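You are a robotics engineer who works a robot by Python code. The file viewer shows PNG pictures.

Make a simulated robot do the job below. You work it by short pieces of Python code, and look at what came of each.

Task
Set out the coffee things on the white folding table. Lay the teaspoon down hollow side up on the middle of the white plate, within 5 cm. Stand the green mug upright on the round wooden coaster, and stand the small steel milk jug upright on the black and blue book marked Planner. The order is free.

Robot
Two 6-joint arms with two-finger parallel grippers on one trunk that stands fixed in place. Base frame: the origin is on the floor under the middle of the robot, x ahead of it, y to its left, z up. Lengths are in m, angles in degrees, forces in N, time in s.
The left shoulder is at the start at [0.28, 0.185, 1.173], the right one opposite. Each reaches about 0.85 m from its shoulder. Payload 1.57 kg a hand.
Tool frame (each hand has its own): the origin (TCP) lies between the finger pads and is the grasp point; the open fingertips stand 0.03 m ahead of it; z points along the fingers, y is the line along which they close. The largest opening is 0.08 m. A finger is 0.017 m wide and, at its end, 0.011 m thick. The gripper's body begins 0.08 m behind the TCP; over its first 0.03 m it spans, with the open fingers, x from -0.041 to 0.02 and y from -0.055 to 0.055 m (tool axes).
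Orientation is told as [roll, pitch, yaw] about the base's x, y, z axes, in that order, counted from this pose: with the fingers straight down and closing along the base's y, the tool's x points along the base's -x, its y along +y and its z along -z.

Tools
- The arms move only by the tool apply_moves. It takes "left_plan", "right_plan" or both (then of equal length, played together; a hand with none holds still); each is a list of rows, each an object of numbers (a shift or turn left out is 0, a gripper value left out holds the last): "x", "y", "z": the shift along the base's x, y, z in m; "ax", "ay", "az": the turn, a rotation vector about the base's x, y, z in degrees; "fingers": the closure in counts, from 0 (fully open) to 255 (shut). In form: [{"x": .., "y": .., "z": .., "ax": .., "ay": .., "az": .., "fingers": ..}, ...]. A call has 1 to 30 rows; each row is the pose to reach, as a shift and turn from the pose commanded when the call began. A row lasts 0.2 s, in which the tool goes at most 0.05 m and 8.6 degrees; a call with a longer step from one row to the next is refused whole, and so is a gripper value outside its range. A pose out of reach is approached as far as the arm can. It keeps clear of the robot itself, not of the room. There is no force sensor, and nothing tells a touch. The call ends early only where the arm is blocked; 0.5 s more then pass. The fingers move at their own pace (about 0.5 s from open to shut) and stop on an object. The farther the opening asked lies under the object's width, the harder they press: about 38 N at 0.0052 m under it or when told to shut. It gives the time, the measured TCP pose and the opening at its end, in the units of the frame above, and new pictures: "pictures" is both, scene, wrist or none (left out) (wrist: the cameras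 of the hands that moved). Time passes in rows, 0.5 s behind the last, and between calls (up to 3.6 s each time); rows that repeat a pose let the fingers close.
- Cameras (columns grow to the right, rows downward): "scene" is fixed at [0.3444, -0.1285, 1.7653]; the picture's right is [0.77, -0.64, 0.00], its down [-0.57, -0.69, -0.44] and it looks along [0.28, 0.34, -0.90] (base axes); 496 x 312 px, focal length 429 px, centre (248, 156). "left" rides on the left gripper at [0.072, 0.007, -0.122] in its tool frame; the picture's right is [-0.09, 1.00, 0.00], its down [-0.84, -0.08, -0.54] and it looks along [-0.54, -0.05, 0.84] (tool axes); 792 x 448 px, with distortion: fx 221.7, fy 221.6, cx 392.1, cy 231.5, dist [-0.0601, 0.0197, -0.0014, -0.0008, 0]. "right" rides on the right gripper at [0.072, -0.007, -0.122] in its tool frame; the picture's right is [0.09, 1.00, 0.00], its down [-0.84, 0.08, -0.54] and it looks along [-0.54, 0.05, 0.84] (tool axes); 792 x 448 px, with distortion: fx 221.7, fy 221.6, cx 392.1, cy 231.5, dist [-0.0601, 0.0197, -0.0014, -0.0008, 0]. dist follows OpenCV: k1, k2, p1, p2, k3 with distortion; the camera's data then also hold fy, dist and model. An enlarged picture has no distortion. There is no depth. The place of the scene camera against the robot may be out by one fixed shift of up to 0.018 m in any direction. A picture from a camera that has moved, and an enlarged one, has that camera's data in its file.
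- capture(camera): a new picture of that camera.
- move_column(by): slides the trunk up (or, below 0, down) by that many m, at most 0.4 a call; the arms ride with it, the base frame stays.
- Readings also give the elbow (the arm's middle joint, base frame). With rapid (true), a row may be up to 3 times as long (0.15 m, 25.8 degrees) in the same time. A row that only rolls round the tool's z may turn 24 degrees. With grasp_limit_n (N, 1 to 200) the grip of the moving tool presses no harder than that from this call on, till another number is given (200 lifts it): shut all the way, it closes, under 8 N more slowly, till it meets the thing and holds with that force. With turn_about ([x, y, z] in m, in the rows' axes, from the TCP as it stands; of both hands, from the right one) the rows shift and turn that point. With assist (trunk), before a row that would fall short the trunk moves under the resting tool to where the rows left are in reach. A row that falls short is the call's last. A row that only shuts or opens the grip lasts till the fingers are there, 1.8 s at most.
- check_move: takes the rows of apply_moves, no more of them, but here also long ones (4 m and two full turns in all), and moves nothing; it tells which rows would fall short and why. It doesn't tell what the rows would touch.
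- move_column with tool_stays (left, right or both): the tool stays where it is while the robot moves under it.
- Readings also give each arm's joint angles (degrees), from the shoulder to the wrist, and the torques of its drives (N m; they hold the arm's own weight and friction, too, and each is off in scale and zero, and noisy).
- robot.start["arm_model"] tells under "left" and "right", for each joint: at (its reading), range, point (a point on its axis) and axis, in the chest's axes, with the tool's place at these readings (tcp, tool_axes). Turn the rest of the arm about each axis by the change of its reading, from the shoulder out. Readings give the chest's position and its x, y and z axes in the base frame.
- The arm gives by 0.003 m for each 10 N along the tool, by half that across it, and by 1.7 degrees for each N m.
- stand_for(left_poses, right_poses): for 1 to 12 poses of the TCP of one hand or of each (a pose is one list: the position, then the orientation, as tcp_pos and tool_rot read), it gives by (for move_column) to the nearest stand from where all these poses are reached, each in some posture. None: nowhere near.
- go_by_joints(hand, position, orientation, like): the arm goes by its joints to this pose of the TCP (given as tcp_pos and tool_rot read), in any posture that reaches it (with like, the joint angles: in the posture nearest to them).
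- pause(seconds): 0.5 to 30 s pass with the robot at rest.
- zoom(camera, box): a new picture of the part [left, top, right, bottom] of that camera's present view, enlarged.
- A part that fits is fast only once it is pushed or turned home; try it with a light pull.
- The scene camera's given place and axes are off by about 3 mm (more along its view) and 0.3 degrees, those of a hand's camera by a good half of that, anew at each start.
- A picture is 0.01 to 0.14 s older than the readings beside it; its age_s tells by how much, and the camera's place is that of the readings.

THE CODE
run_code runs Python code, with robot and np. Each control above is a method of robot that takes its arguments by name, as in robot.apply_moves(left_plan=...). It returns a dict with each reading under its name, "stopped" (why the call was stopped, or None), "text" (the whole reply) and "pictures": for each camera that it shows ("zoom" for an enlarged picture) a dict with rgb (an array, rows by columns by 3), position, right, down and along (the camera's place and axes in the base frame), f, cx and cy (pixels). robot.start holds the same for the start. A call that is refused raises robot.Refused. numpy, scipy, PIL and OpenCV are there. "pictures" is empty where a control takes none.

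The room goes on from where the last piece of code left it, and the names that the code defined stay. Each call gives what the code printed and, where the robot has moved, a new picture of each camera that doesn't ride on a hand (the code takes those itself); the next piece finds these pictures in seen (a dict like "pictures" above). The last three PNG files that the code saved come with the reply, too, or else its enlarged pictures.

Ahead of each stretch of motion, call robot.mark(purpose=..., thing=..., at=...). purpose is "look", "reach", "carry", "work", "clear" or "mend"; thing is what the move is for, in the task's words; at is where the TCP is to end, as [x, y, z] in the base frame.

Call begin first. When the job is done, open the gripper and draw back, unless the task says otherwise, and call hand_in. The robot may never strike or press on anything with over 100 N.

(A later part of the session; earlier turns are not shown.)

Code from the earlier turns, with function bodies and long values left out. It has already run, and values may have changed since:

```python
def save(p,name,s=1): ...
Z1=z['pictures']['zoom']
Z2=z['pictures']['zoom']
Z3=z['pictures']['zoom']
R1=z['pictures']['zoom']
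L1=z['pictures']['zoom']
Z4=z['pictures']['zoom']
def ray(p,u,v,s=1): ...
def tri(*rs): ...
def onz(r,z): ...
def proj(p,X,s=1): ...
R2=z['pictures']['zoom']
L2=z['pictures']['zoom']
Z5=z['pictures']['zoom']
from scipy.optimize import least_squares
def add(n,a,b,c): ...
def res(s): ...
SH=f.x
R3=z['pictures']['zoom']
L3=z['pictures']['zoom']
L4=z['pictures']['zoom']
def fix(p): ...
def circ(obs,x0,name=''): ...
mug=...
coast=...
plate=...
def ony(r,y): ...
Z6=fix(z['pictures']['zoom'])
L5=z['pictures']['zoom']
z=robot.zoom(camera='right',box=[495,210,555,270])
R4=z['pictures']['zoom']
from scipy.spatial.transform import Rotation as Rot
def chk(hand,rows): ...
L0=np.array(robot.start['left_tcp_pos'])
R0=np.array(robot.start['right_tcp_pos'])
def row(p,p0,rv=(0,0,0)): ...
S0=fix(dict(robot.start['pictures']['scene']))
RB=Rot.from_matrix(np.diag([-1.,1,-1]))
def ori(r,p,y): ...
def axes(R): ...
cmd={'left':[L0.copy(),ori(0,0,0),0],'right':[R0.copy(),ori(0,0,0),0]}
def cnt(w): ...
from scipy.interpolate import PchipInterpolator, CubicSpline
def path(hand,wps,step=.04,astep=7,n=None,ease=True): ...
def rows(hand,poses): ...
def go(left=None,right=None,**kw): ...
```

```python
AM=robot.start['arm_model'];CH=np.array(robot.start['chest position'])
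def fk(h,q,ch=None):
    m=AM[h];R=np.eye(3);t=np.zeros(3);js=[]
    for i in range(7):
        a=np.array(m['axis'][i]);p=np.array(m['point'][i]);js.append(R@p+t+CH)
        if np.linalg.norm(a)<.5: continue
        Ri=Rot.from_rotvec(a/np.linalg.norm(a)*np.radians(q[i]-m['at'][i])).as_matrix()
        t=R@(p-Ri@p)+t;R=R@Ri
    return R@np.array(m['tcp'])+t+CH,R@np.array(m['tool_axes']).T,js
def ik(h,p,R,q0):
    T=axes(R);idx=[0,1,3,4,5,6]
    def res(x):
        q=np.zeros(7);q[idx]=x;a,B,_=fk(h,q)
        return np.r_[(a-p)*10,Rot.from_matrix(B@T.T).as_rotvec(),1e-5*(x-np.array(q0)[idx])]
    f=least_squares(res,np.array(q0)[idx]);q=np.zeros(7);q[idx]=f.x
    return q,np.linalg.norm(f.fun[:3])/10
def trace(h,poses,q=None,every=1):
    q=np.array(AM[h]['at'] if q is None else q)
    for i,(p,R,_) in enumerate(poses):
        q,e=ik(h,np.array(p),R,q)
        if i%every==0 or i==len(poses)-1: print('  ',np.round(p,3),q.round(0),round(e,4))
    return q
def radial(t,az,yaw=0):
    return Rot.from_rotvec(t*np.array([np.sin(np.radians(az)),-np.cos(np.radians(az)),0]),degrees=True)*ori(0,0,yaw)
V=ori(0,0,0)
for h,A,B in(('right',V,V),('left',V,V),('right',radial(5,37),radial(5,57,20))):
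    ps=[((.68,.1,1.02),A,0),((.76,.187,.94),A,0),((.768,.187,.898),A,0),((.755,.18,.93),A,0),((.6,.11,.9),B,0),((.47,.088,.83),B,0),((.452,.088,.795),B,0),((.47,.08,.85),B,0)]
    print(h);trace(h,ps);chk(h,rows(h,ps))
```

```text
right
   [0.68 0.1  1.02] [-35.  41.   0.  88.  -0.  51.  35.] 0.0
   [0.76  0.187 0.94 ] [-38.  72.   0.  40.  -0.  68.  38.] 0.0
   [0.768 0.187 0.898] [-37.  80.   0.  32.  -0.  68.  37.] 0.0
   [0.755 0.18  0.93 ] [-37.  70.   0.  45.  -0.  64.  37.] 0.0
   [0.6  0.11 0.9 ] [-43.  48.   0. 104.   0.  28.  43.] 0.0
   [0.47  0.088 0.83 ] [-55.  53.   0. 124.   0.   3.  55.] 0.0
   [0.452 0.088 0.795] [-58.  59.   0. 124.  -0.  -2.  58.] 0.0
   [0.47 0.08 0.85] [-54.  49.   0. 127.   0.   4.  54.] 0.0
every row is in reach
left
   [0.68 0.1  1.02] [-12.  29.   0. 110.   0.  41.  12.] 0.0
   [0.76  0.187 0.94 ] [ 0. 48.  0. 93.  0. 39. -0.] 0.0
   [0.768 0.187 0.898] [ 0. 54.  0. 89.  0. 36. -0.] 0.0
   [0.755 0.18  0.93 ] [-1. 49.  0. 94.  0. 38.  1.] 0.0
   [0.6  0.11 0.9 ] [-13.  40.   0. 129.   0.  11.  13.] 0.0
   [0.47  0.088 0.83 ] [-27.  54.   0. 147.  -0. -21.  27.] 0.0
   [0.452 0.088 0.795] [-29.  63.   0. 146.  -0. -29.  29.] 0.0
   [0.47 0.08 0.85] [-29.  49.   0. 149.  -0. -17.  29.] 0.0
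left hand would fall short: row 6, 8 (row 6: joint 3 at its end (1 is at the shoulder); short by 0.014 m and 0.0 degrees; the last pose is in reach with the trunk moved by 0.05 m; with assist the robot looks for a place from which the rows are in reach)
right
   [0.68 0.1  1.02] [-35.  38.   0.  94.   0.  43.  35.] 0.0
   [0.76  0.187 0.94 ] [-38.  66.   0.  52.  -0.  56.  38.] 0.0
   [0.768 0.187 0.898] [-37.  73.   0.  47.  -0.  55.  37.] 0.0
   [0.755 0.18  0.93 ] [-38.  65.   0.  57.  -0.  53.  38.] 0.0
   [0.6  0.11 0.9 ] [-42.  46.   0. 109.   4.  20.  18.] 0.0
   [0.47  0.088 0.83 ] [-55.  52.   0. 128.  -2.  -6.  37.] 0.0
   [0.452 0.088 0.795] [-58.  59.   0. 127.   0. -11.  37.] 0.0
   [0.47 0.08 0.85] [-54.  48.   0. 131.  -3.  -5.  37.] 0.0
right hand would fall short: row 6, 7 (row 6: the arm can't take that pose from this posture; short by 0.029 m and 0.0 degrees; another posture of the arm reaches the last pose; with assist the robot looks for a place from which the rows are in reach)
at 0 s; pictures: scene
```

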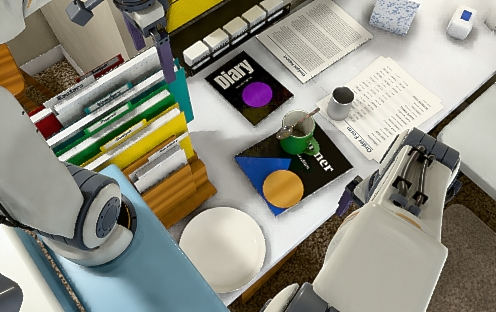

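```python
robot.mark(purpose='reach',thing='teaspoon',at=[0.767,0.187,0.898])
ps=path('right',[((.735,.135,1.0),V,cnt(.04)),((.767,.187,.932),V,cnt(.03))])
print(len(ps))
r=go(right=ps,pictures='wrist')
P1=r['pictures']['right'];save(P1,'r.png')
z=robot.zoom(camera='right',box=[312,110,472,270]);R5=z['pictures']['zoom'];save(R5,'z1.png',1.3)
z=robot.zoom(camera='scene',box=[255,75,355,165]);Z7=fix(z['pictures']['zoom']);save(Z7,'z2.png',2)
```

```text
12
right cmd [0.767 0.187 0.932] [0. 0. 0.] is [0.7661, 0.1847, 0.931] [0.0, 0.2, 0.0] w 0.0301 tq [-0.03, -28.08, -0.33, -3.71, 0.14, -0.02, -0.07] q [-37.2, 74.9, 0.0, 35.5, 0.1, 69.7, 37.2]
t 2.9 stopped None chest [0.2797, 0.0004, 1.1734]
at 3 s; pictures: scene, r.png, z1.png, z2.png
```

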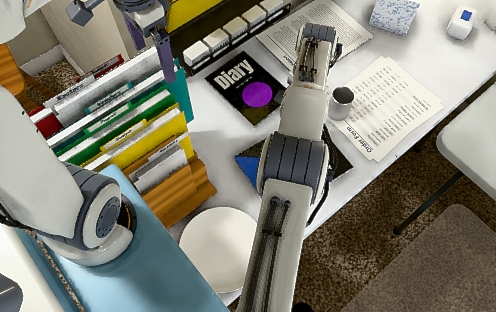

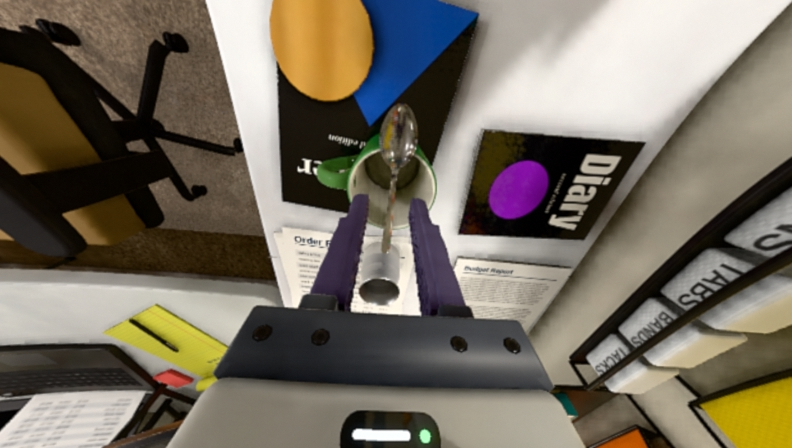

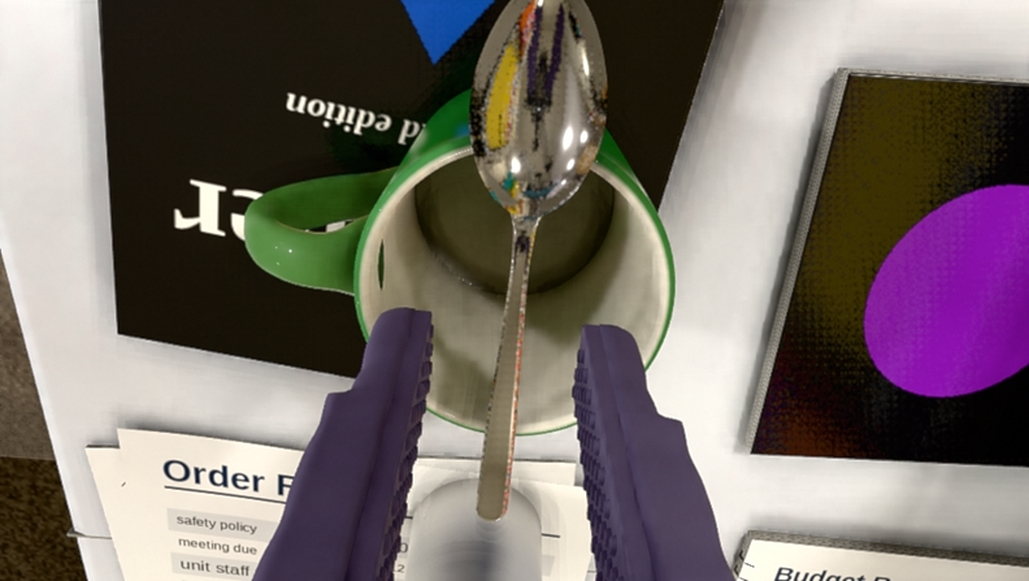

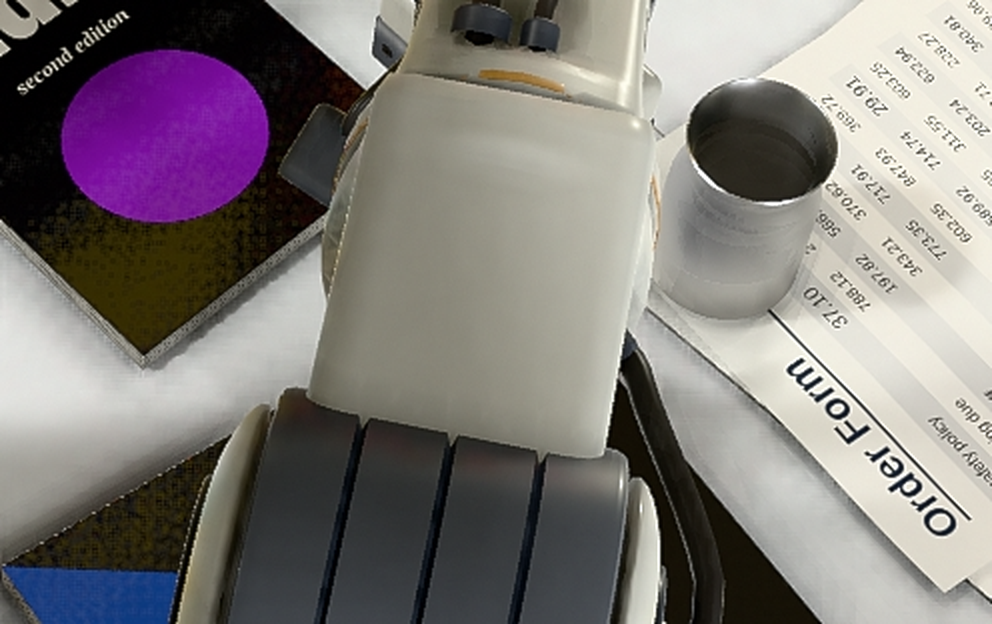

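```python
print('neck',tri(ray(R5,525,228,1.3),ray(R1,565,310,1.3)),tri(ray(R5,525,228,1.3),ray(R1,565,310,1.3),ray(L1,452,238,1.3)))
print('htip',tri(ray(R5,491,519,1.3),ray(R1,437,497,1.3)))
for q,zz in [((521,262),.878),((515,320),.876),((506,390),.871),((497,460),.866)]: print(onz(ray(R5,*q,1.3),zz))
m3=circ([(R5,1.3,[(355,285),(368,225),(380,360),(440,418),(500,435),(570,428),(650,365),(675,290),(660,215)]),(R1,1.3,[(399,380),(430,420),(490,434),(560,415),(620,365),(644,310)])],mug,'mug outer')
print('inner',[np.linalg.norm(onz(ray(R5,*q,1.3),.863)[:2]-m3[:2]).round(4) for q in [(369,285),(660,285),(420,180),(620,180)]])
T=np.array(r['right_tcp_pos'])
print(proj(R5,[T+[-.0085,-.015,-.03],T+[-.0085,.015,-.03],T+[.0085,-.015,-.03],T+[.0085,.015,-.03],T+[0,0,-.03]],1.3))
print('tips',ony(ray(R5,431,311,1.3),T[1]-.015)-T,ony(ray(R5,585,326,1.3),T[1]+.015)-T, onz(ray(R5,431,311,1.3),T[2]-.03)-T,onz(ray(R5,585,326,1.3),T[2]-.03)-T)
z=robot.zoom(camera='right',box=[340,225,420,315]);R6=z['pictures']['zoom'];save(R6,'z1.png',1.3)
```

```text
neck (array([0.7486, 0.1854, 0.8795]), [0.0002, 0.0002]) (array([0.7493, 0.1865, 0.8773]), [0.0011, 0.0006, 0.0009])
htip (array([0.8392, 0.1845, 0.8682]), [0.001, 0.001])
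[0.7573 0.1853 0.878 ]
[0.7727 0.1853 0.876 ]
[0.795 0.185 0.871]
[0.8207 0.1846 0.866 ]
mug outer [0.7705 0.1854 0.8672 0.0397] max res 0.0017
inner [np.float64(0.0376), np.float64(0.0366), np.float64(0.0361), np.float64(0.0372)]
[[446.2031409  295.64096038]
 [590.8798808  308.24251196]
 [442.61456082 369.11213866]
 [579.68193482 380.41767024]
 [515.05600419 339.3716463 ]]
tips [-0.0226 -0.015   0.0105] [-0.0023  0.015  -0.0348] [-0.0048 -0.018  -0.03  ] [-0.0044  0.0143 -0.03  ]
at 3 s; pictures: z1.png
```

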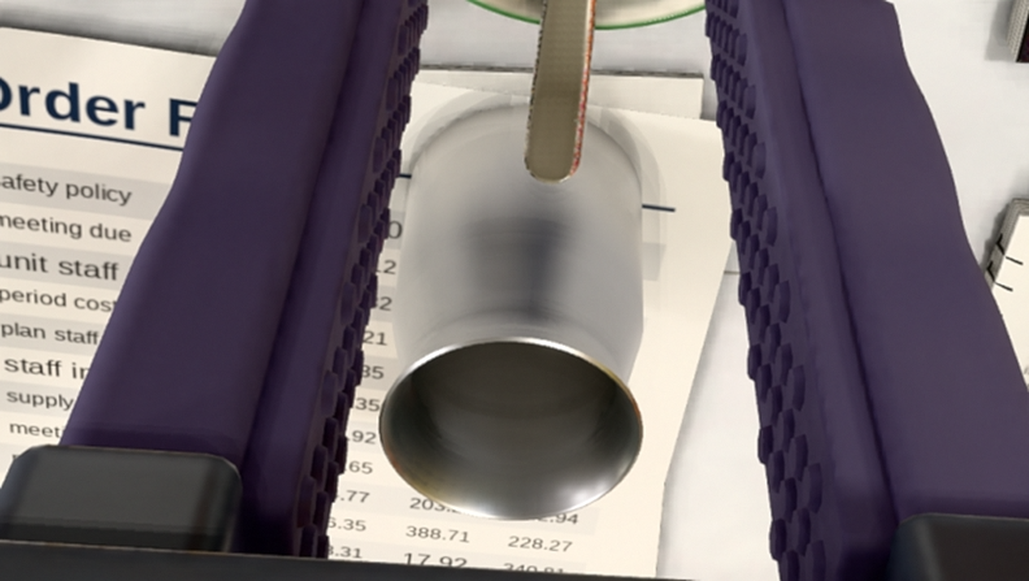

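```python
ps=path('right',[((.7675,.1888,.8995),V,cnt(.02))],n=3)
r=go(right=ps,pictures='wrist')
z=robot.zoom(camera='right',box=[332,100,452,250]);R7=z['pictures']['zoom'];save(R7,'z1.png',1.3)
z=robot.zoom(camera='left',box=[300,190,400,280]);L6=z['pictures']['zoom'];save(L6,'z2.png',1.3)
```

```text
right cmd [0.7675 0.1888 0.8995] [0. 0. 0.] is [0.7665, 0.187, 0.8984] [0.0, 0.2, 0.0] w 0.0204 tq [-0.26, -27.37, -0.24, -4.17, 0.03, 0.16, 0.01] q [-37.4, 79.0, 0.0, 33.1, 0.1, 67.9, 37.4]
t 4.4 stopped None chest [0.2797, 0.0004, 1.1734]
at 4 s; pictures: scene, z1.png, z2.png
```

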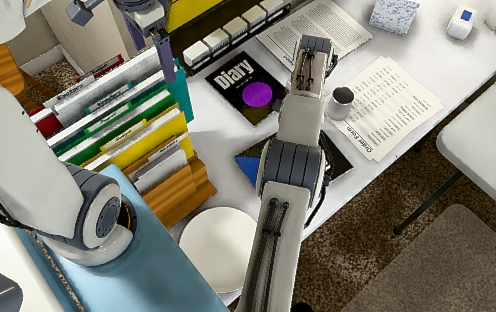

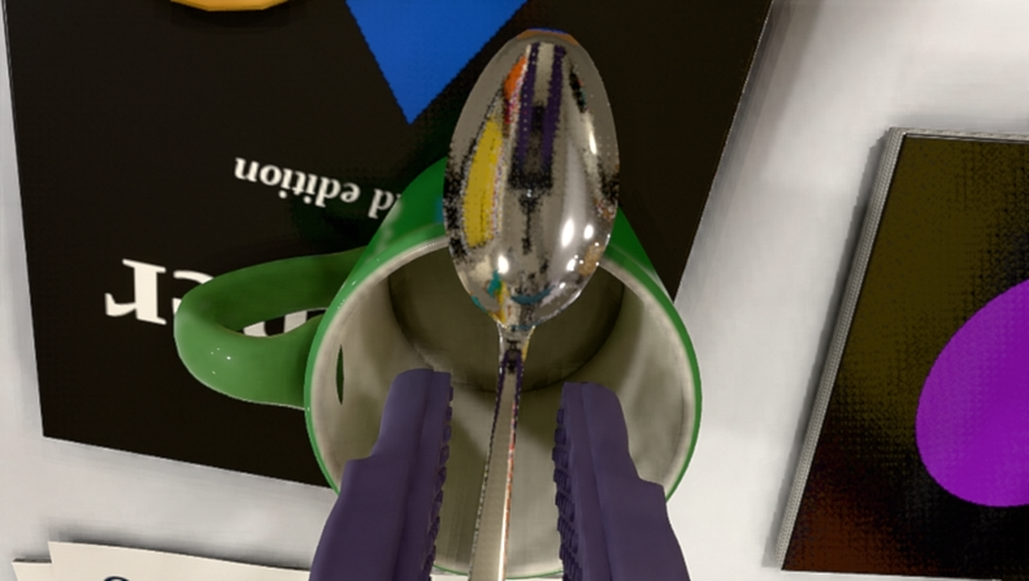

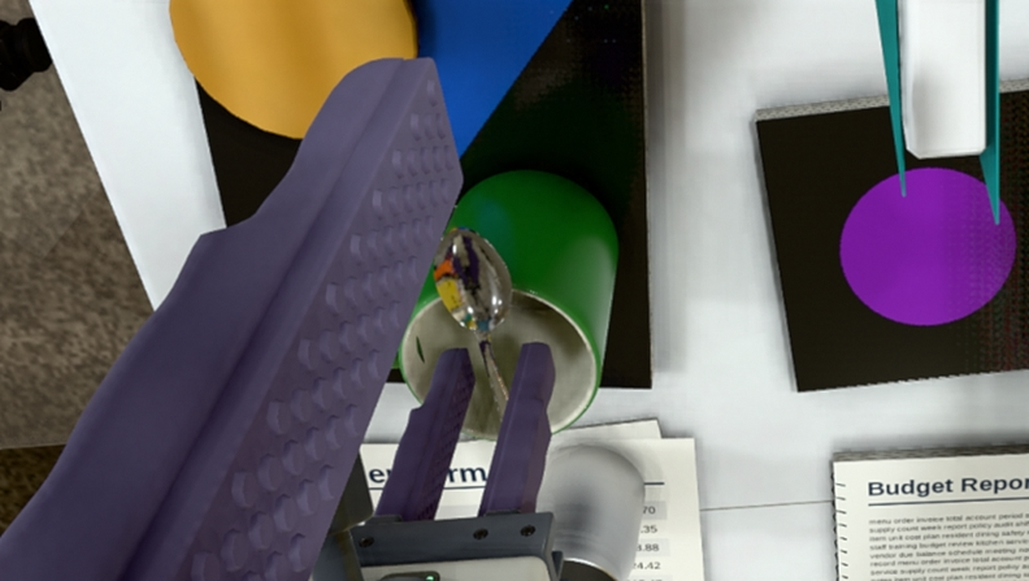

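```python
print('tipR',tri(ray(R7,583,382,1.3),ray(L6,537,343,1.3)),'tipL',tri(ray(R7,428,370,1.3),ray(L6,456,349,1.3)),'neck',tri(ray(R7,516,335,1.3),ray(L6,483,338,1.3)))
p=cmd['right'][0]
r=go(right=[(p,V,255)],grasp_limit_n=20)
z=robot.zoom(camera='right',box=[332,100,452,250]);R8=z['pictures']['zoom'];save(R8,'z1.png',1.3)
```

```text
tipR (array([0.7655, 0.202 , 0.8603]), [0.0006, 0.0006]) tipL (array([0.7646, 0.1697, 0.862 ]), [0.0002, 0.0002]) neck (array([0.7499, 0.1864, 0.8769]), [0.0003, 0.0003])
right cmd [0.7675 0.1888 0.8995] [0. 0. 0.] is [0.7667, 0.1872, 0.8982] [0.0, 0.2, 0.0] w 0.0048 tq [-0.12, -27.27, -0.37, -4.0, 0.0, 0.04, -0.03] q [-37.4, 79.2, 0.0, 32.7, 0.1, 68.1, 37.4]
t 5.4 stopped None chest [0.2797, 0.0004, 1.1734]
at 5 s; pictures: scene, z1.png
```

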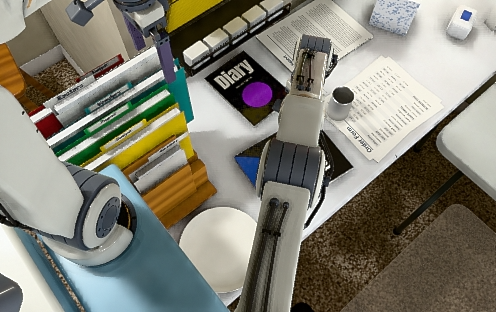

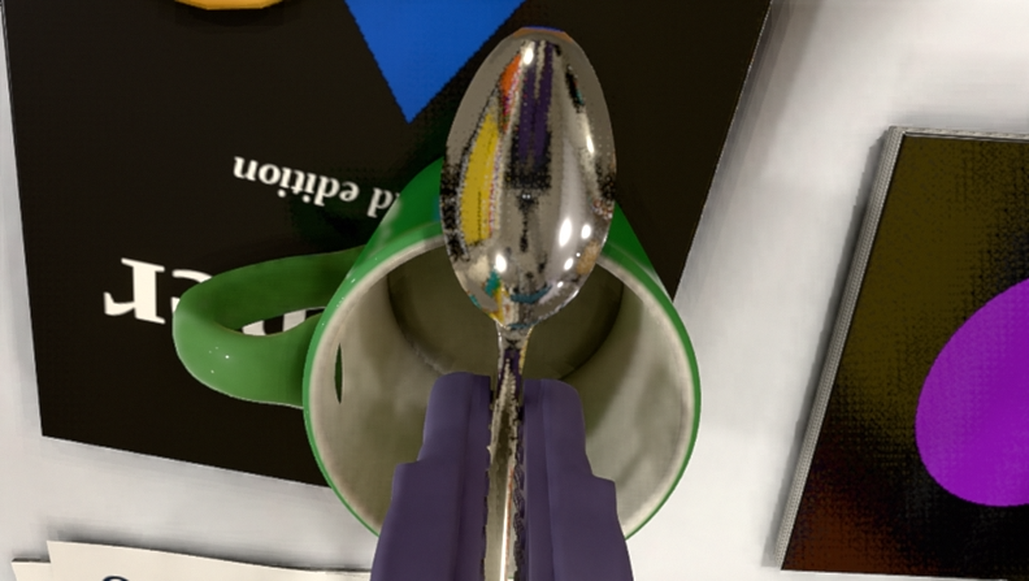

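```python
robot.mark(purpose='carry',thing='teaspoon',at=[0.451,0.088,0.797])
ps=path('right',[((.765,.188,.928),V,255),((.62,.125,.915),V,255),((.475,.092,.86),V,255),((.451,.089,.822),V,255)],step=.036)
print(len(ps));chk('right',rows('right',ps))
r=go(right=ps,pictures='wrist')
P2=r['pictures']['right'];save(P2,'r.png')
z=robot.zoom(camera='right',box=[292,80,492,280]);R9=z['pictures']['zoom'];save(R9,'z1.png',1.3)
z=robot.zoom(camera='left',box=[225,45,345,160]);L7=z['pictures']['zoom'];save(L7,'z2.png',1.3)
```

```text
13
every row is in reach
right cmd [0.451 0.089 0.822] [0. 0. 0.] is [0.4505, 0.0866, 0.8189] [0.0, 0.1, 0.0] w 0.0052 tq [-0.5, -18.06, -0.42, -0.77, -0.05, -0.02, 0.03] q [-58.0, 54.1, 0.0, 126.1, 2.8, -0.2, 55.1]
t 8.6 stopped None chest [0.2797, 0.0004, 1.1734]
at 9 s; pictures: scene, r.png, z1.png, z2.png
```

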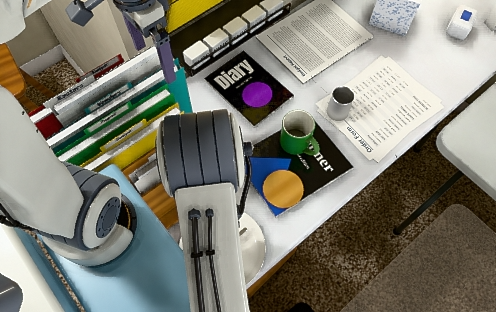

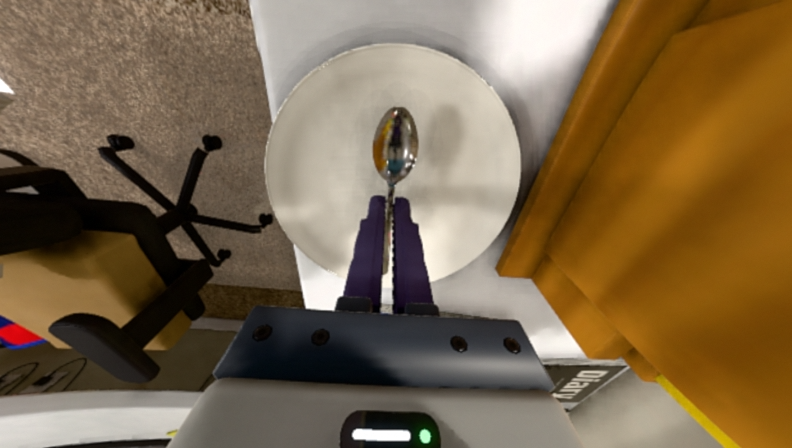

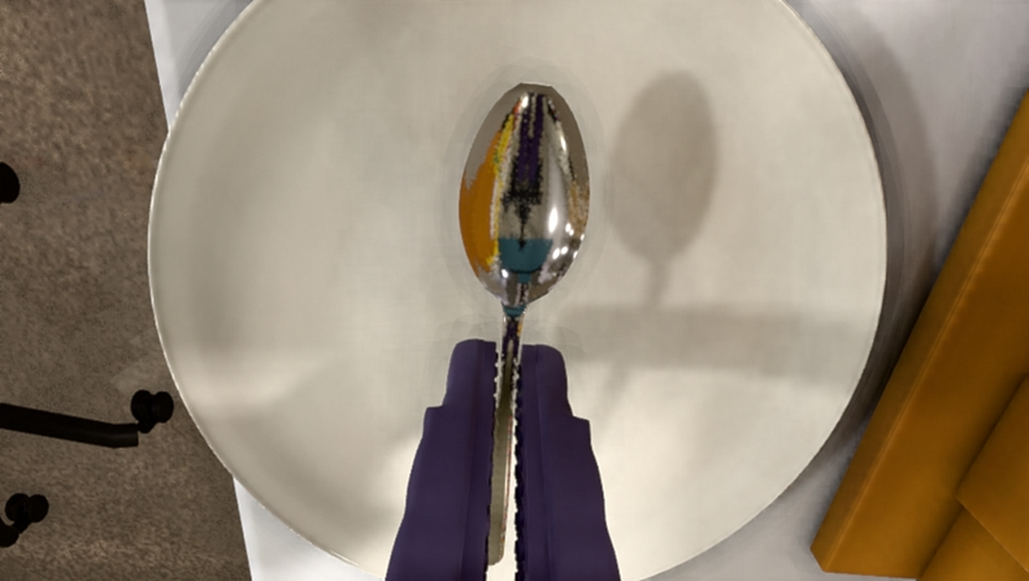

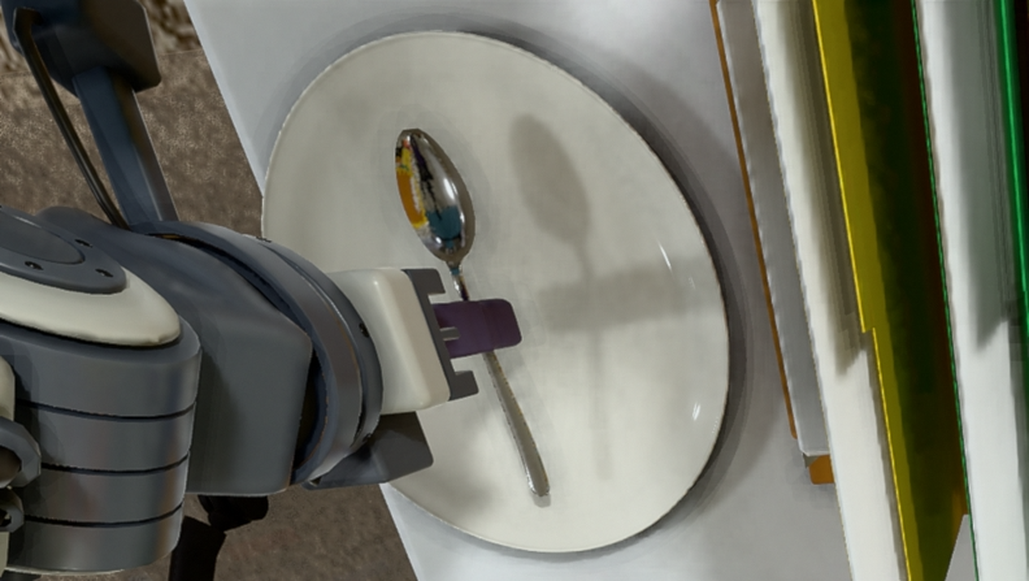

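```python
for n,a,b in [('sh tip',(678,71),(525,114)),('sh neck',(660,262),(580,245)),('sh ctr',(668,165),(550,180)),('btip',(537,84),(411,129)),('neck',(513,312),(455,268)),('htip',(494,565),(541,497))]:
    print(n,tri(ray(R9,*a,1.3),ray(L7,*b,1.3)))
pl2=circ([(R9,1.3,[(148,260),(170,125),(250,0),(165,365),(230,470),(385,578),(700,540),(830,425),(886,260),(860,110),(785,0)]),
(L7,1.3,[(263,215),(300,100),(430,31),(560,68),(680,185),(728,350),(690,485),(560,552),(420,505)])],plate,'plate')
print('finger tip',[tri(ray(R9,545,346,1.3),ray(L7,*q,1.3)) for q in [(510,299),(514,305)]])
T=np.array(r['right_tcp_pos']);print(proj(L7,[T+[-.006,.0026+.008,-.03],T+[.006,.0026+.008,-.03],T+[-.006,.0026,-.03],T+[.006,.0026,-.03]],1.3))
```

```text
sh tip (array([0.3796, 0.1206, 0.7644]), [0.0011, 0.0011])
sh neck (array([0.4266, 0.1273, 0.7622]), [0.0012, 0.0012])
sh ctr (array([0.4017, 0.123 , 0.7634]), [0.0003, 0.0003])
btip (array([0.3839, 0.0857, 0.7962]), [0.0012, 0.0012])
neck (array([0.4311, 0.0857, 0.7997]), [0.0015, 0.0015])
htip (array([0.5227, 0.087 , 0.7912]), [0.0003, 0.0003])
plate [0.4516 0.0875 0.7758 0.1008] max res 0.0033
finger tip [(array([0.445 , 0.0966, 0.7837]), [0.0029, 0.0029]), (array([0.4469, 0.0965, 0.7804]), [0.0023, 0.0023])]
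[[503.1036482  304.3586393 ]
 [513.08886639 335.76749733]
 [485.25128274 306.31674274]
 [495.4761992  337.67220548]]
at 9 s; pictures: none, as the robot has not moved
```

```python
ps=[(np.array([.451,.0895,z_]),V,255) for z_ in (.810,.802,.7985)]
r=go(right=ps)
z=robot.zoom(camera='right',box=[322,90,462,280]);R10=z['pictures']['zoom'];save(R10,'z1.png',1.3)
z=robot.zoom(camera='left',box=[255,55,325,150]);L8=z['pictures']['zoom'];save(L8,'z2.png',1.3)
```

```text
right cmd [0.451  0.0895 0.7985] [0. 0. 0.] is [0.4503, 0.0888, 0.7981] [0.0, 0.1, 0.1] w 0.0052 tq [0.15, -18.53, -0.37, -0.45, -0.07, -0.05, 0.01] q [-58.1, 58.2, 0.0, 123.8, -0.6, -2.0, 58.7]
t 9.5 stopped None chest [0.2797, 0.0004, 1.1734]
at 9 s; pictures: scene, z1.png, z2.png
```

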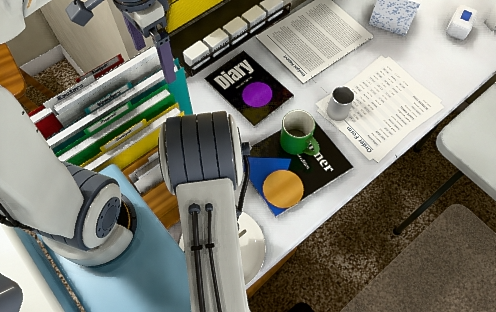

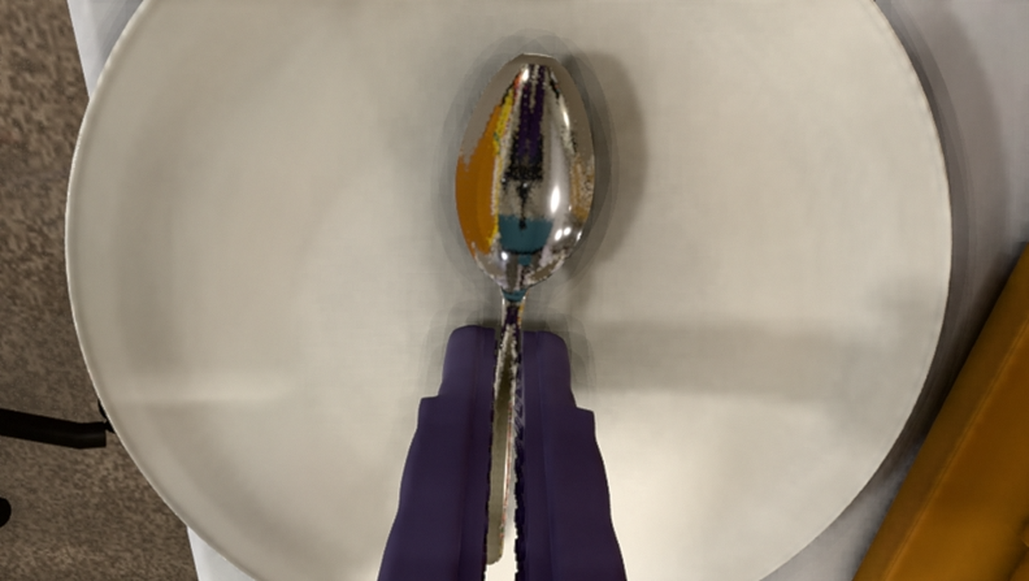

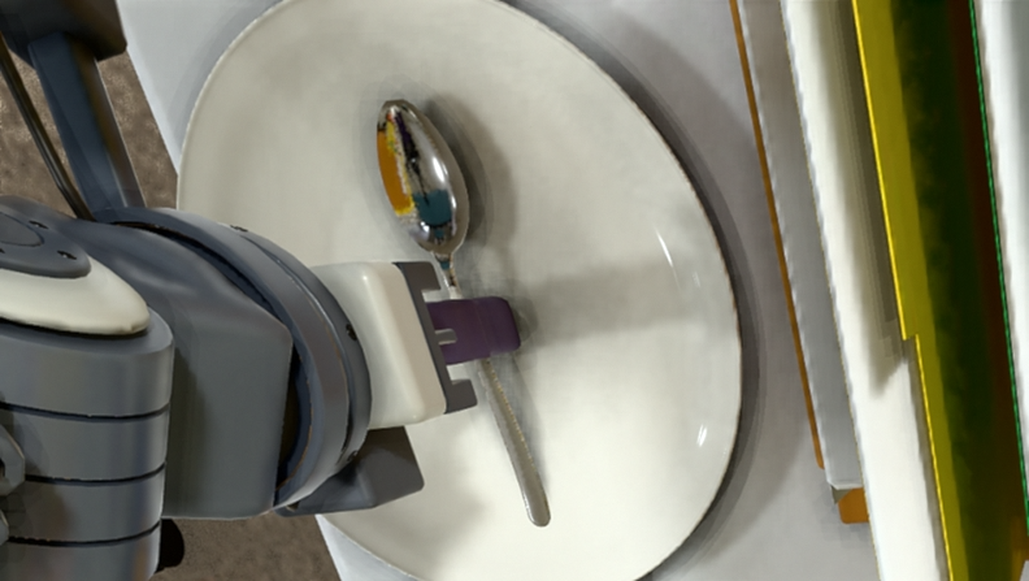

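```python
p=np.array([.451,.0895,.7962])
r=go(right=[(p,V,255)])
robot.mark(purpose='clear',thing='teaspoon',at=[0.47,0.07,0.87])
r=go(right=[(p,V,cnt(.024)),(p+[0,0,.012],V,cnt(.026)),(p+[.006,-.005,.042],V,cnt(.03)),(p+[.02,-.02,.075],V,cnt(.035))],pictures='wrist')
z=robot.zoom(camera='right',box=[312,80,472,280]);R11=z['pictures']['zoom'];save(R11,'z1.png',1.3)
z=robot.zoom(camera='left',box=[225,45,345,160]);L9=z['pictures']['zoom'];save(L9,'z2.png',1.3)
```

```text
right cmd [0.451  0.0895 0.7962] [0. 0. 0.] is [0.4499, 0.0903, 0.7986] [0.0, 0.1, 0.0] w 0.0052 tq [-0.29, -17.58, -0.2, -0.67, -0.08, -0.16, 0.02] q [-58.1, 58.5, 0.0, 123.6, -1.1, -2.1, 59.1]
t 10.0 stopped None chest [0.2796, 0.0003, 1.1736]
right cmd [0.471  0.0695 0.8712] [0. 0. 0.] is [0.4716, 0.0689, 0.8682] [0.0, 0.1, 0.0] w 0.035 tq [0.11, -18.04, -0.52, -1.07, -0.05, 0.14, 0.0] q [-53.1, 44.8, 0.0, 130.0, 0.6, 5.2, 52.4]
t 11.7 stopped None chest [0.2797, 0.0003, 1.1734]
at 12 s; pictures: scene, z1.png, z2.png
```

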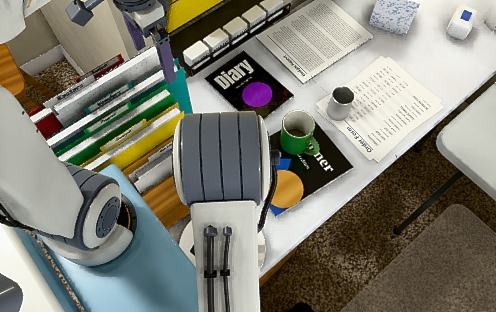

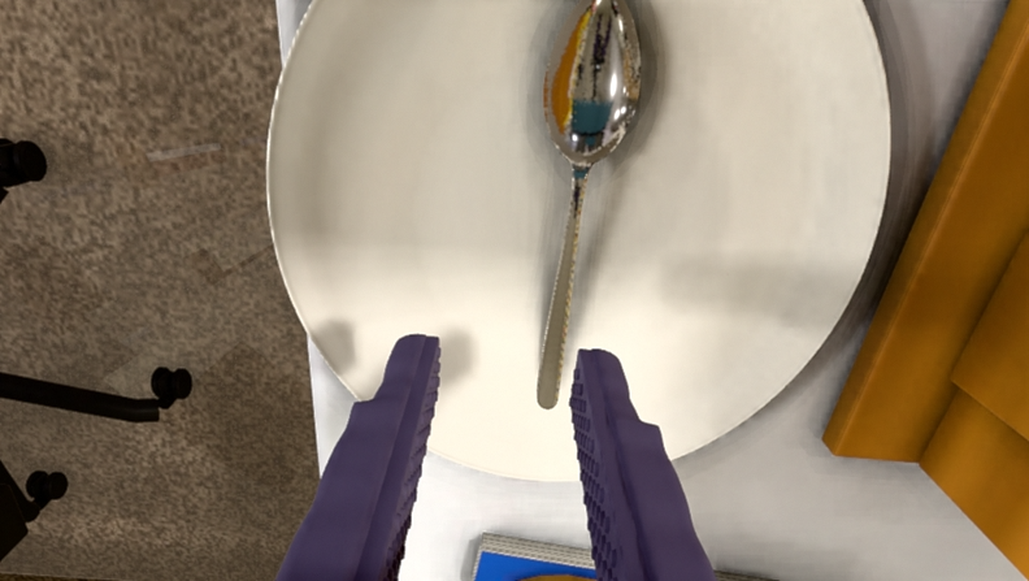

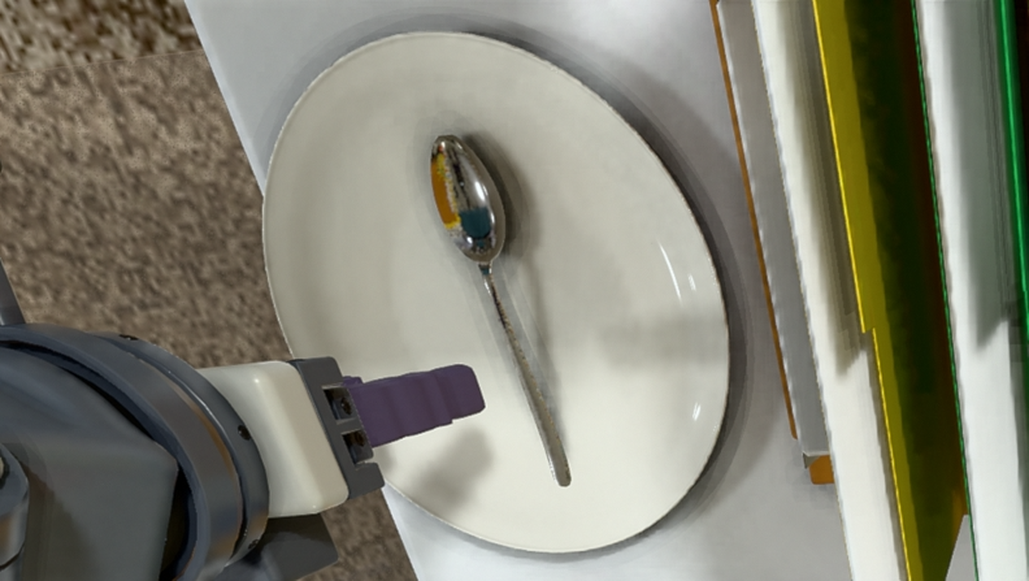

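```python
print('spoon',tri(ray(R11,582,168,1.3),ray(L9,485,268,1.3)),tri(ray(R11,546,408,1.3),ray(L9,564,486,1.3)))
robot.mark(purpose='reach',thing='green mug',at=[0.7715,0.2255,0.862])
lp=path('left',[((.64,.27,1.17),V,cnt(.065)),((.755,.231,1.03),V,cnt(.04)),((.7715,.2255,.922),V,cnt(.032))])
rp=path('right',[((.52,-.03,.96),V,cnt(.06)),((.56,-.15,1.03),V,0)],n=len(lp)-3);rp+= [rp[-1]]*3
print(len(lp));print(robot.check_move(left_plan=rows('left',lp),right_plan=rows('right',rp))['text'])
r=go(left=lp,right=rp,pictures='wrist')
P3=r['pictures']['left'];save(P3,'l.png')
z=robot.zoom(camera='left',box=[292,110,472,270]);L10=z['pictures']['zoom'];save(L10,'z1.png',1.3)
z=robot.zoom(camera='right',box=[490,150,650,310]);R12=z['pictures']['zoom'];save(R12,'z2.png',1.3)
```

```text
spoon (array([0.4306, 0.088 , 0.7752]), [0.0003, 0.0003]) (array([0.5228, 0.0883, 0.7674]), [0.001, 0.001])
13
every row is in reach
left cmd [0.7715 0.2255 0.922 ] [0. 0. 0.] is [0.7697, 0.2239, 0.9217] [0.0, 0.2, 0.0] w 0.0322 tq [-1.1, -16.0, -0.41, -3.62, -0.04, -0.02, -0.01] q [4.6, 51.5, 0.0, 89.3, -0.1, 39.2, -4.5]
right cmd [ 0.56 -0.15  1.03] [0. 0. 0.] is [0.5582, -0.1496, 1.0297] [0.0, 0.0, 0.0] w 0.0799 tq [-0.36, -10.72, -0.44, -2.51, 0.04, 0.05, -0.03] q [-7.2, 11.9, 0.0, 137.6, 0.0, 30.4, 7.1]
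t 15.1 stopped None chest [0.2797, 0.0003, 1.1734]
at 15 s; pictures: scene, l.png, z1.png, z2.png
```

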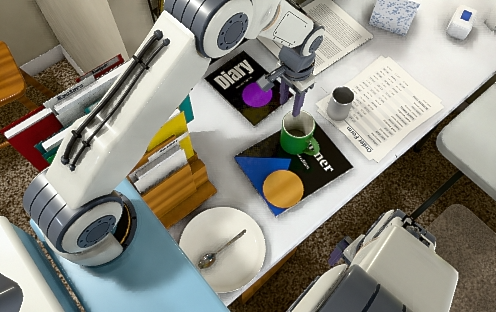

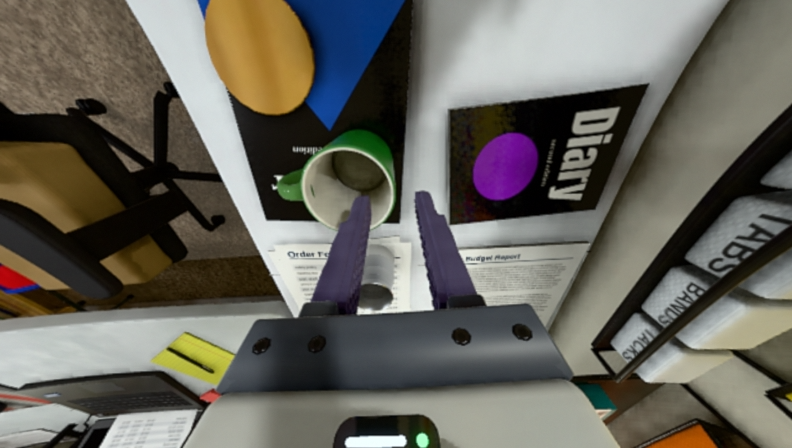

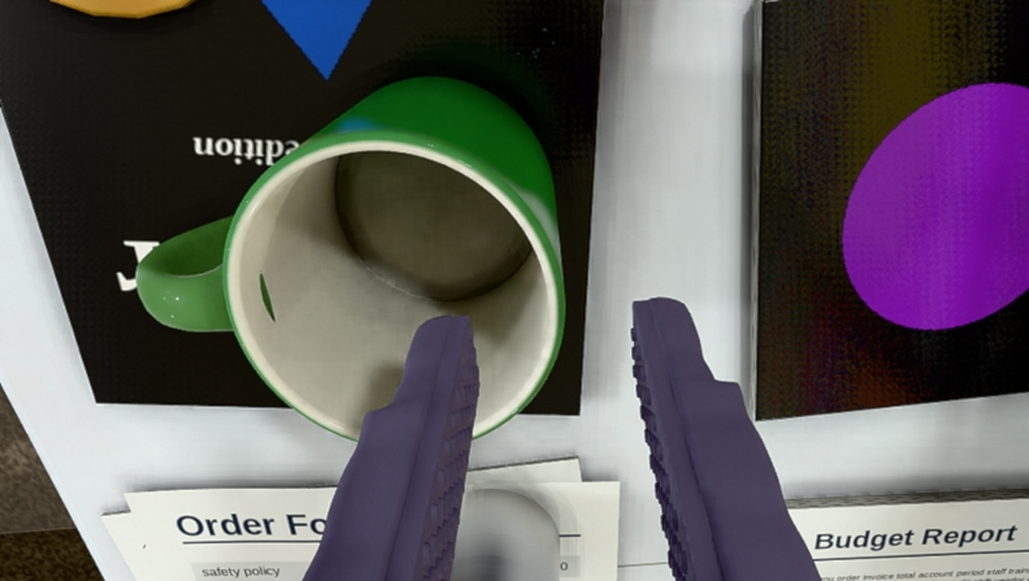

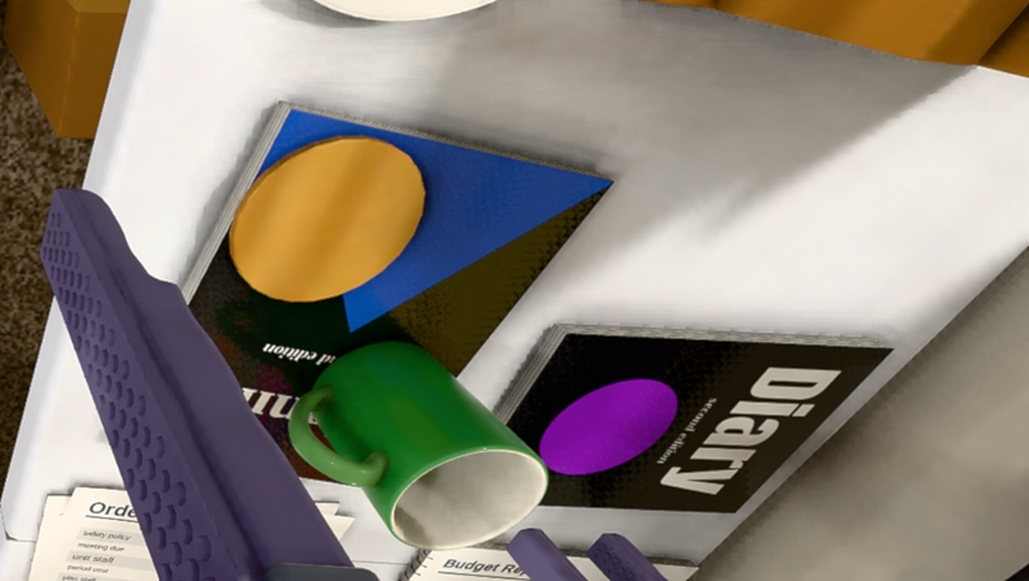

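```python
m4=circ([(L10,1.3,[(223,270),(240,205),(240,345),(290,405),(350,438),(490,432),(545,380),(565,310)]),(R12,1.3,[(388,522),(405,544),(440,550),(500,533),(540,503),(550,475)])],mug,'outer')
m5=circ([(L10,1.3,[(229,270),(255,195),(320,148),(390,140),(470,168),(535,230),(559,310),(540,378),(290,401)]),(R12,1.3,[(391,520),(410,485),(470,453),(520,450),(547,475),(500,530),(440,547)])],mug,'white')
print('inner',[np.linalg.norm(onz(ray(L10,*q,1.3),m4[2]-.002)[:2]-m4[:2]).round(4) for q in [(240,270),(380,152),(470,180),(545,300)]])
T=np.array(r['left_tcp_pos'])
for dz in(.03,.035):print('tips',onz(ray(L10,468,316,1.3),T[2]-dz)-T,onz(ray(L10,634,301,1.3),T[2]-dz)-T)
print('tip tri',tri(ray(L10,445,316,1.3),ray(R12,522,531,1.3))[0]-T,tri(ray(L10,655,298,1.3),ray(R12,606,535,1.3))[0]-T)
c2=circ([(R12,1.3,[(230,245),(250,190),(300,150),(360,137),(415,160),(426,195),(400,250),(345,292),(290,301),(245,282)]),(P3,1,[(205,25),(215,70),(245,103),(280,114),(308,95),(314,60),(295,15)]),(Z1,2,[(220,280),(260,160),(400,68),(480,62),(620,110),(720,250),(727,320),(680,450),(560,522),(440,530),(300,470)])],coast,'coaster')
print('book top',tri(ray(L10,329,80,1.3),ray(R12,351,333,1.3)))
```

```text
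outer [0.7691 0.1869 0.8707 0.0397] max res 0.0024
white [0.7683 0.187  0.8715 0.0382] max res 0.002
inner [np.float64(0.0368), np.float64(0.0372), np.float64(0.0368), np.float64(0.0357)]
tips [-0.0082 -0.0165 -0.03  ] [-0.0084  0.0181 -0.03  ]
tips [-0.0061 -0.0173 -0.035 ] [-0.0063  0.0184 -0.035 ]
tip tri [-0.0048 -0.0229 -0.0309] [-0.0055  0.0214 -0.0305]
coaster [0.6579 0.107  0.7804 0.0502] max res 0.0044
book top (array([0.7301, 0.157 , 0.7761]), [0.0022, 0.0022])
at 15 s; pictures: none, as the robot has not moved
```

```python
def fit2(p,s,L,z):
    P=np.array([onz(ray(p,u,v,s),z)[:2] for u,v in L])
    f=least_squares(lambda q:np.linalg.norm(P-q[:2],axis=1)-q[2],np.r_[P.mean(0),.03]);return f.x.round(4),np.abs(f.fun).max().round(4)
W=[(229,270),(255,195),(320,148),(390,140),(470,168),(535,230),(559,310),(540,378),(290,401)]
for zz in(.862,.865,.868):print(zz,fit2(L10,1.3,W,zz),onz(ray(L10,564,300,1.3),zz-.002),onz(ray(L10,545,300,1.3),zz-.002))
C=[(205,25),(215,70),(245,103),(280,114),(308,95),(314,60),(295,15)]
for zz in(.772,.775,.778):print(zz,fit2(P3,1,C,zz))
```

```text
0.862 (array([0.771 , 0.185 , 0.0404]), np.float64(0.0004)) [0.7729 0.2269 0.86  ] [0.7725 0.2222 0.86  ]
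0.865 (array([0.7697, 0.1858, 0.0397]), np.float64(0.0004)) [0.7717 0.227  0.863 ] [0.7712 0.2223 0.863 ]
0.868 (array([0.7685, 0.1866, 0.039 ]), np.float64(0.0004)) [0.7704 0.227  0.866 ] [0.77   0.2225 0.866 ]
0.772 (array([0.654 , 0.1046, 0.0515]), np.float64(0.0013))
0.775 (array([0.6545, 0.106 , 0.0509]), np.float64(0.0012))
0.778 (array([0.6549, 0.1074, 0.0504]), np.float64(0.0013))
at 15 s; pictures: none, as the robot has not moved
```

```python
pg=np.array([.7718,.2255,.860])
ps=path('left',[(pg,V,cnt(.024))],n=4)
r=go(left=ps)
z=robot.zoom(camera='left',box=[272,100,472,300]);L11=z['pictures']['zoom'];save(L11,'z1.png',1.3)
r=go(left=[(pg,V,255)],grasp_limit_n=36)
z=robot.zoom(camera='left',box=[272,100,472,300]);L12=z['pictures']['zoom'];save(L12,'z2.png',1.3)
z=robot.zoom(camera='right',box=[490,180,630,310]);R13=z['pictures']['zoom'];save(R13,'z3.png',1.3)
Tg=np.array(r['left_tcp_pos'])
```

```text
left cmd [0.7718 0.2255 0.86  ] [0. 0. 0.] is [0.7694, 0.2258, 0.8598] [0.0, 0.3, 0.0] w 0.0242 tq [-1.06, -15.79, -0.3, -3.43, 0.02, -0.08, -0.04] q [4.8, 59.8, 0.0, 86.6, -0.1, 33.8, -4.7]
t 16.3 stopped None chest [0.2797, 0.0003, 1.1734]
left cmd [0.7718 0.2255 0.86  ] [0. 0. 0.] is [0.7702, 0.2254, 0.8606] [-0.3, 0.1, -0.1] w 0.0057 tq [-0.71, -14.82, -0.29, -3.36, 0.02, -0.07, -0.06] q [4.9, 59.7, 0.0, 86.7, 0.5, 33.8, -5.4]
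t 16.9 stopped None chest [0.2796, 0.0003, 1.1735]
at 17 s; pictures: scene, z1.png, z2.png, z3.png
```

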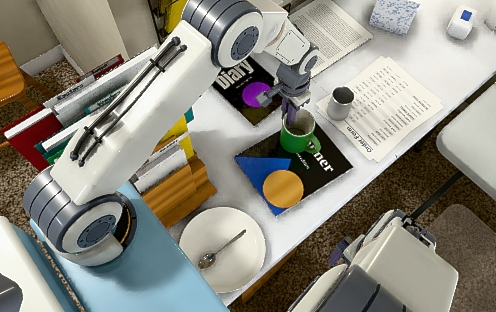

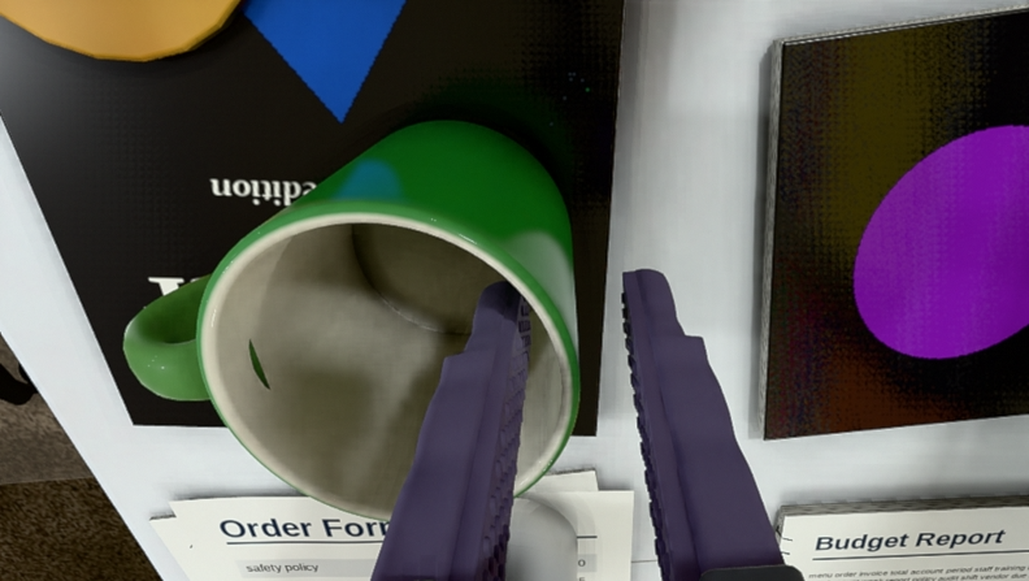

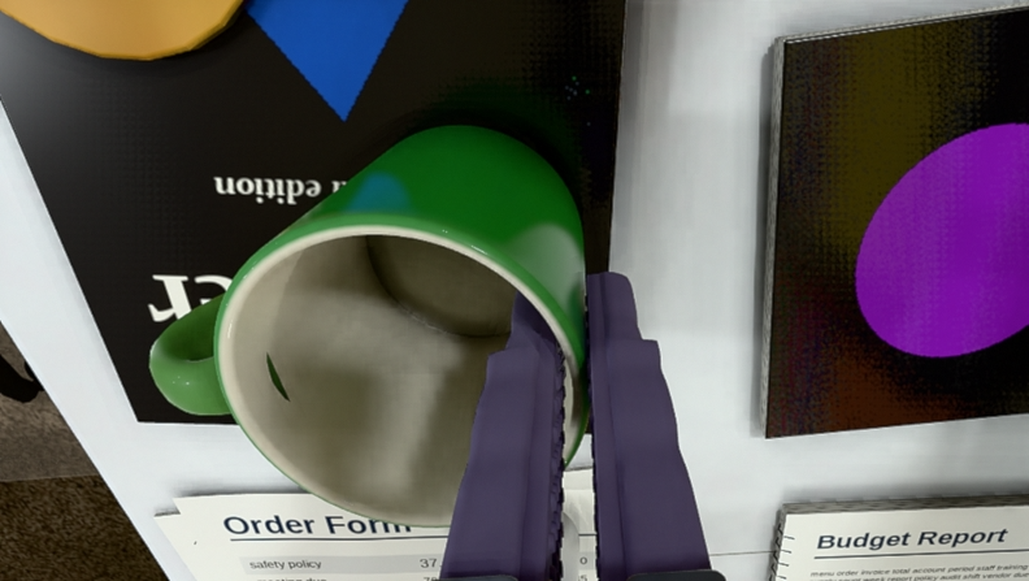

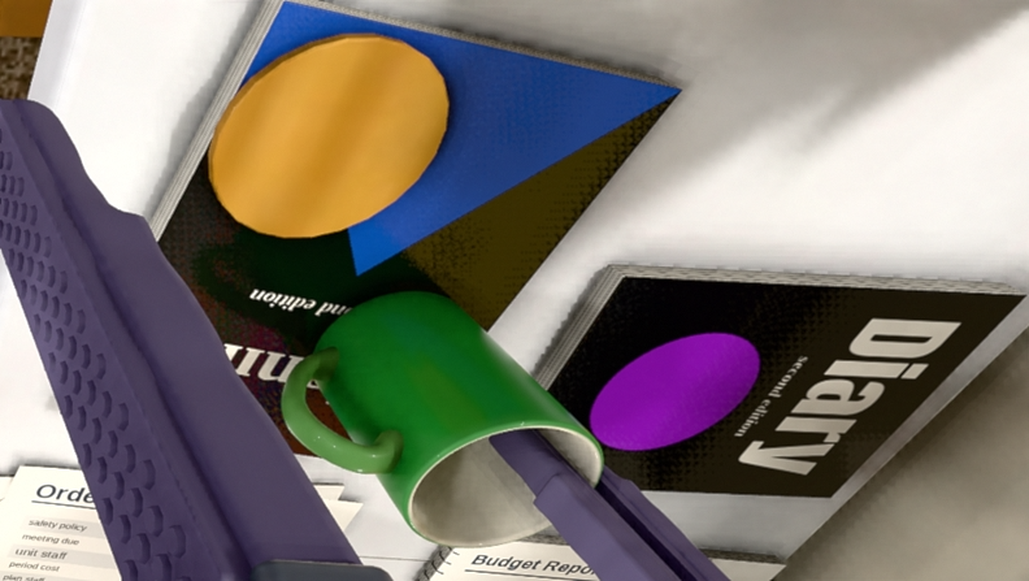

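```python
robot.mark(purpose='carry',thing='green mug',at=[0.658,0.145,0.866])
ps=path('left',[((.767,.222,.888),V,255),((.715,.185,.9),V,255),((.666,.15,.892),V,255),((.6588,.145,.879),V,255)],step=.024)
print(len(ps))
r=go(left=ps)
z=robot.zoom(camera='left',box=[272,100,472,300]);L13=z['pictures']['zoom'];save(L13,'z1.png',1.3)
z=robot.zoom(camera='right',box=[485,155,605,275]);R14=z['pictures']['zoom'];save(R14,'z2.png',1.3)
z=robot.zoom(camera='scene',box=[245,125,335,215]);Z8=fix(z['pictures']['zoom']);save(Z8,'z3.png',2)
```

```text
10
left cmd [0.6588 0.145  0.879 ] [0. 0. 0.] is [0.6577, 0.1458, 0.8788] [-0.2, 0.1, 0.0] w 0.0057 tq [-0.63, -13.82, -0.3, -2.44, 0.11, -0.1, -0.08] q [-5.8, 46.5, 0.0, 116.9, 0.7, 16.6, 5.2]
t 19.3 stopped None chest [0.2798, 0.0003, 1.1734]
at 19 s; pictures: scene, z1.png, z2.png, z3.png
```

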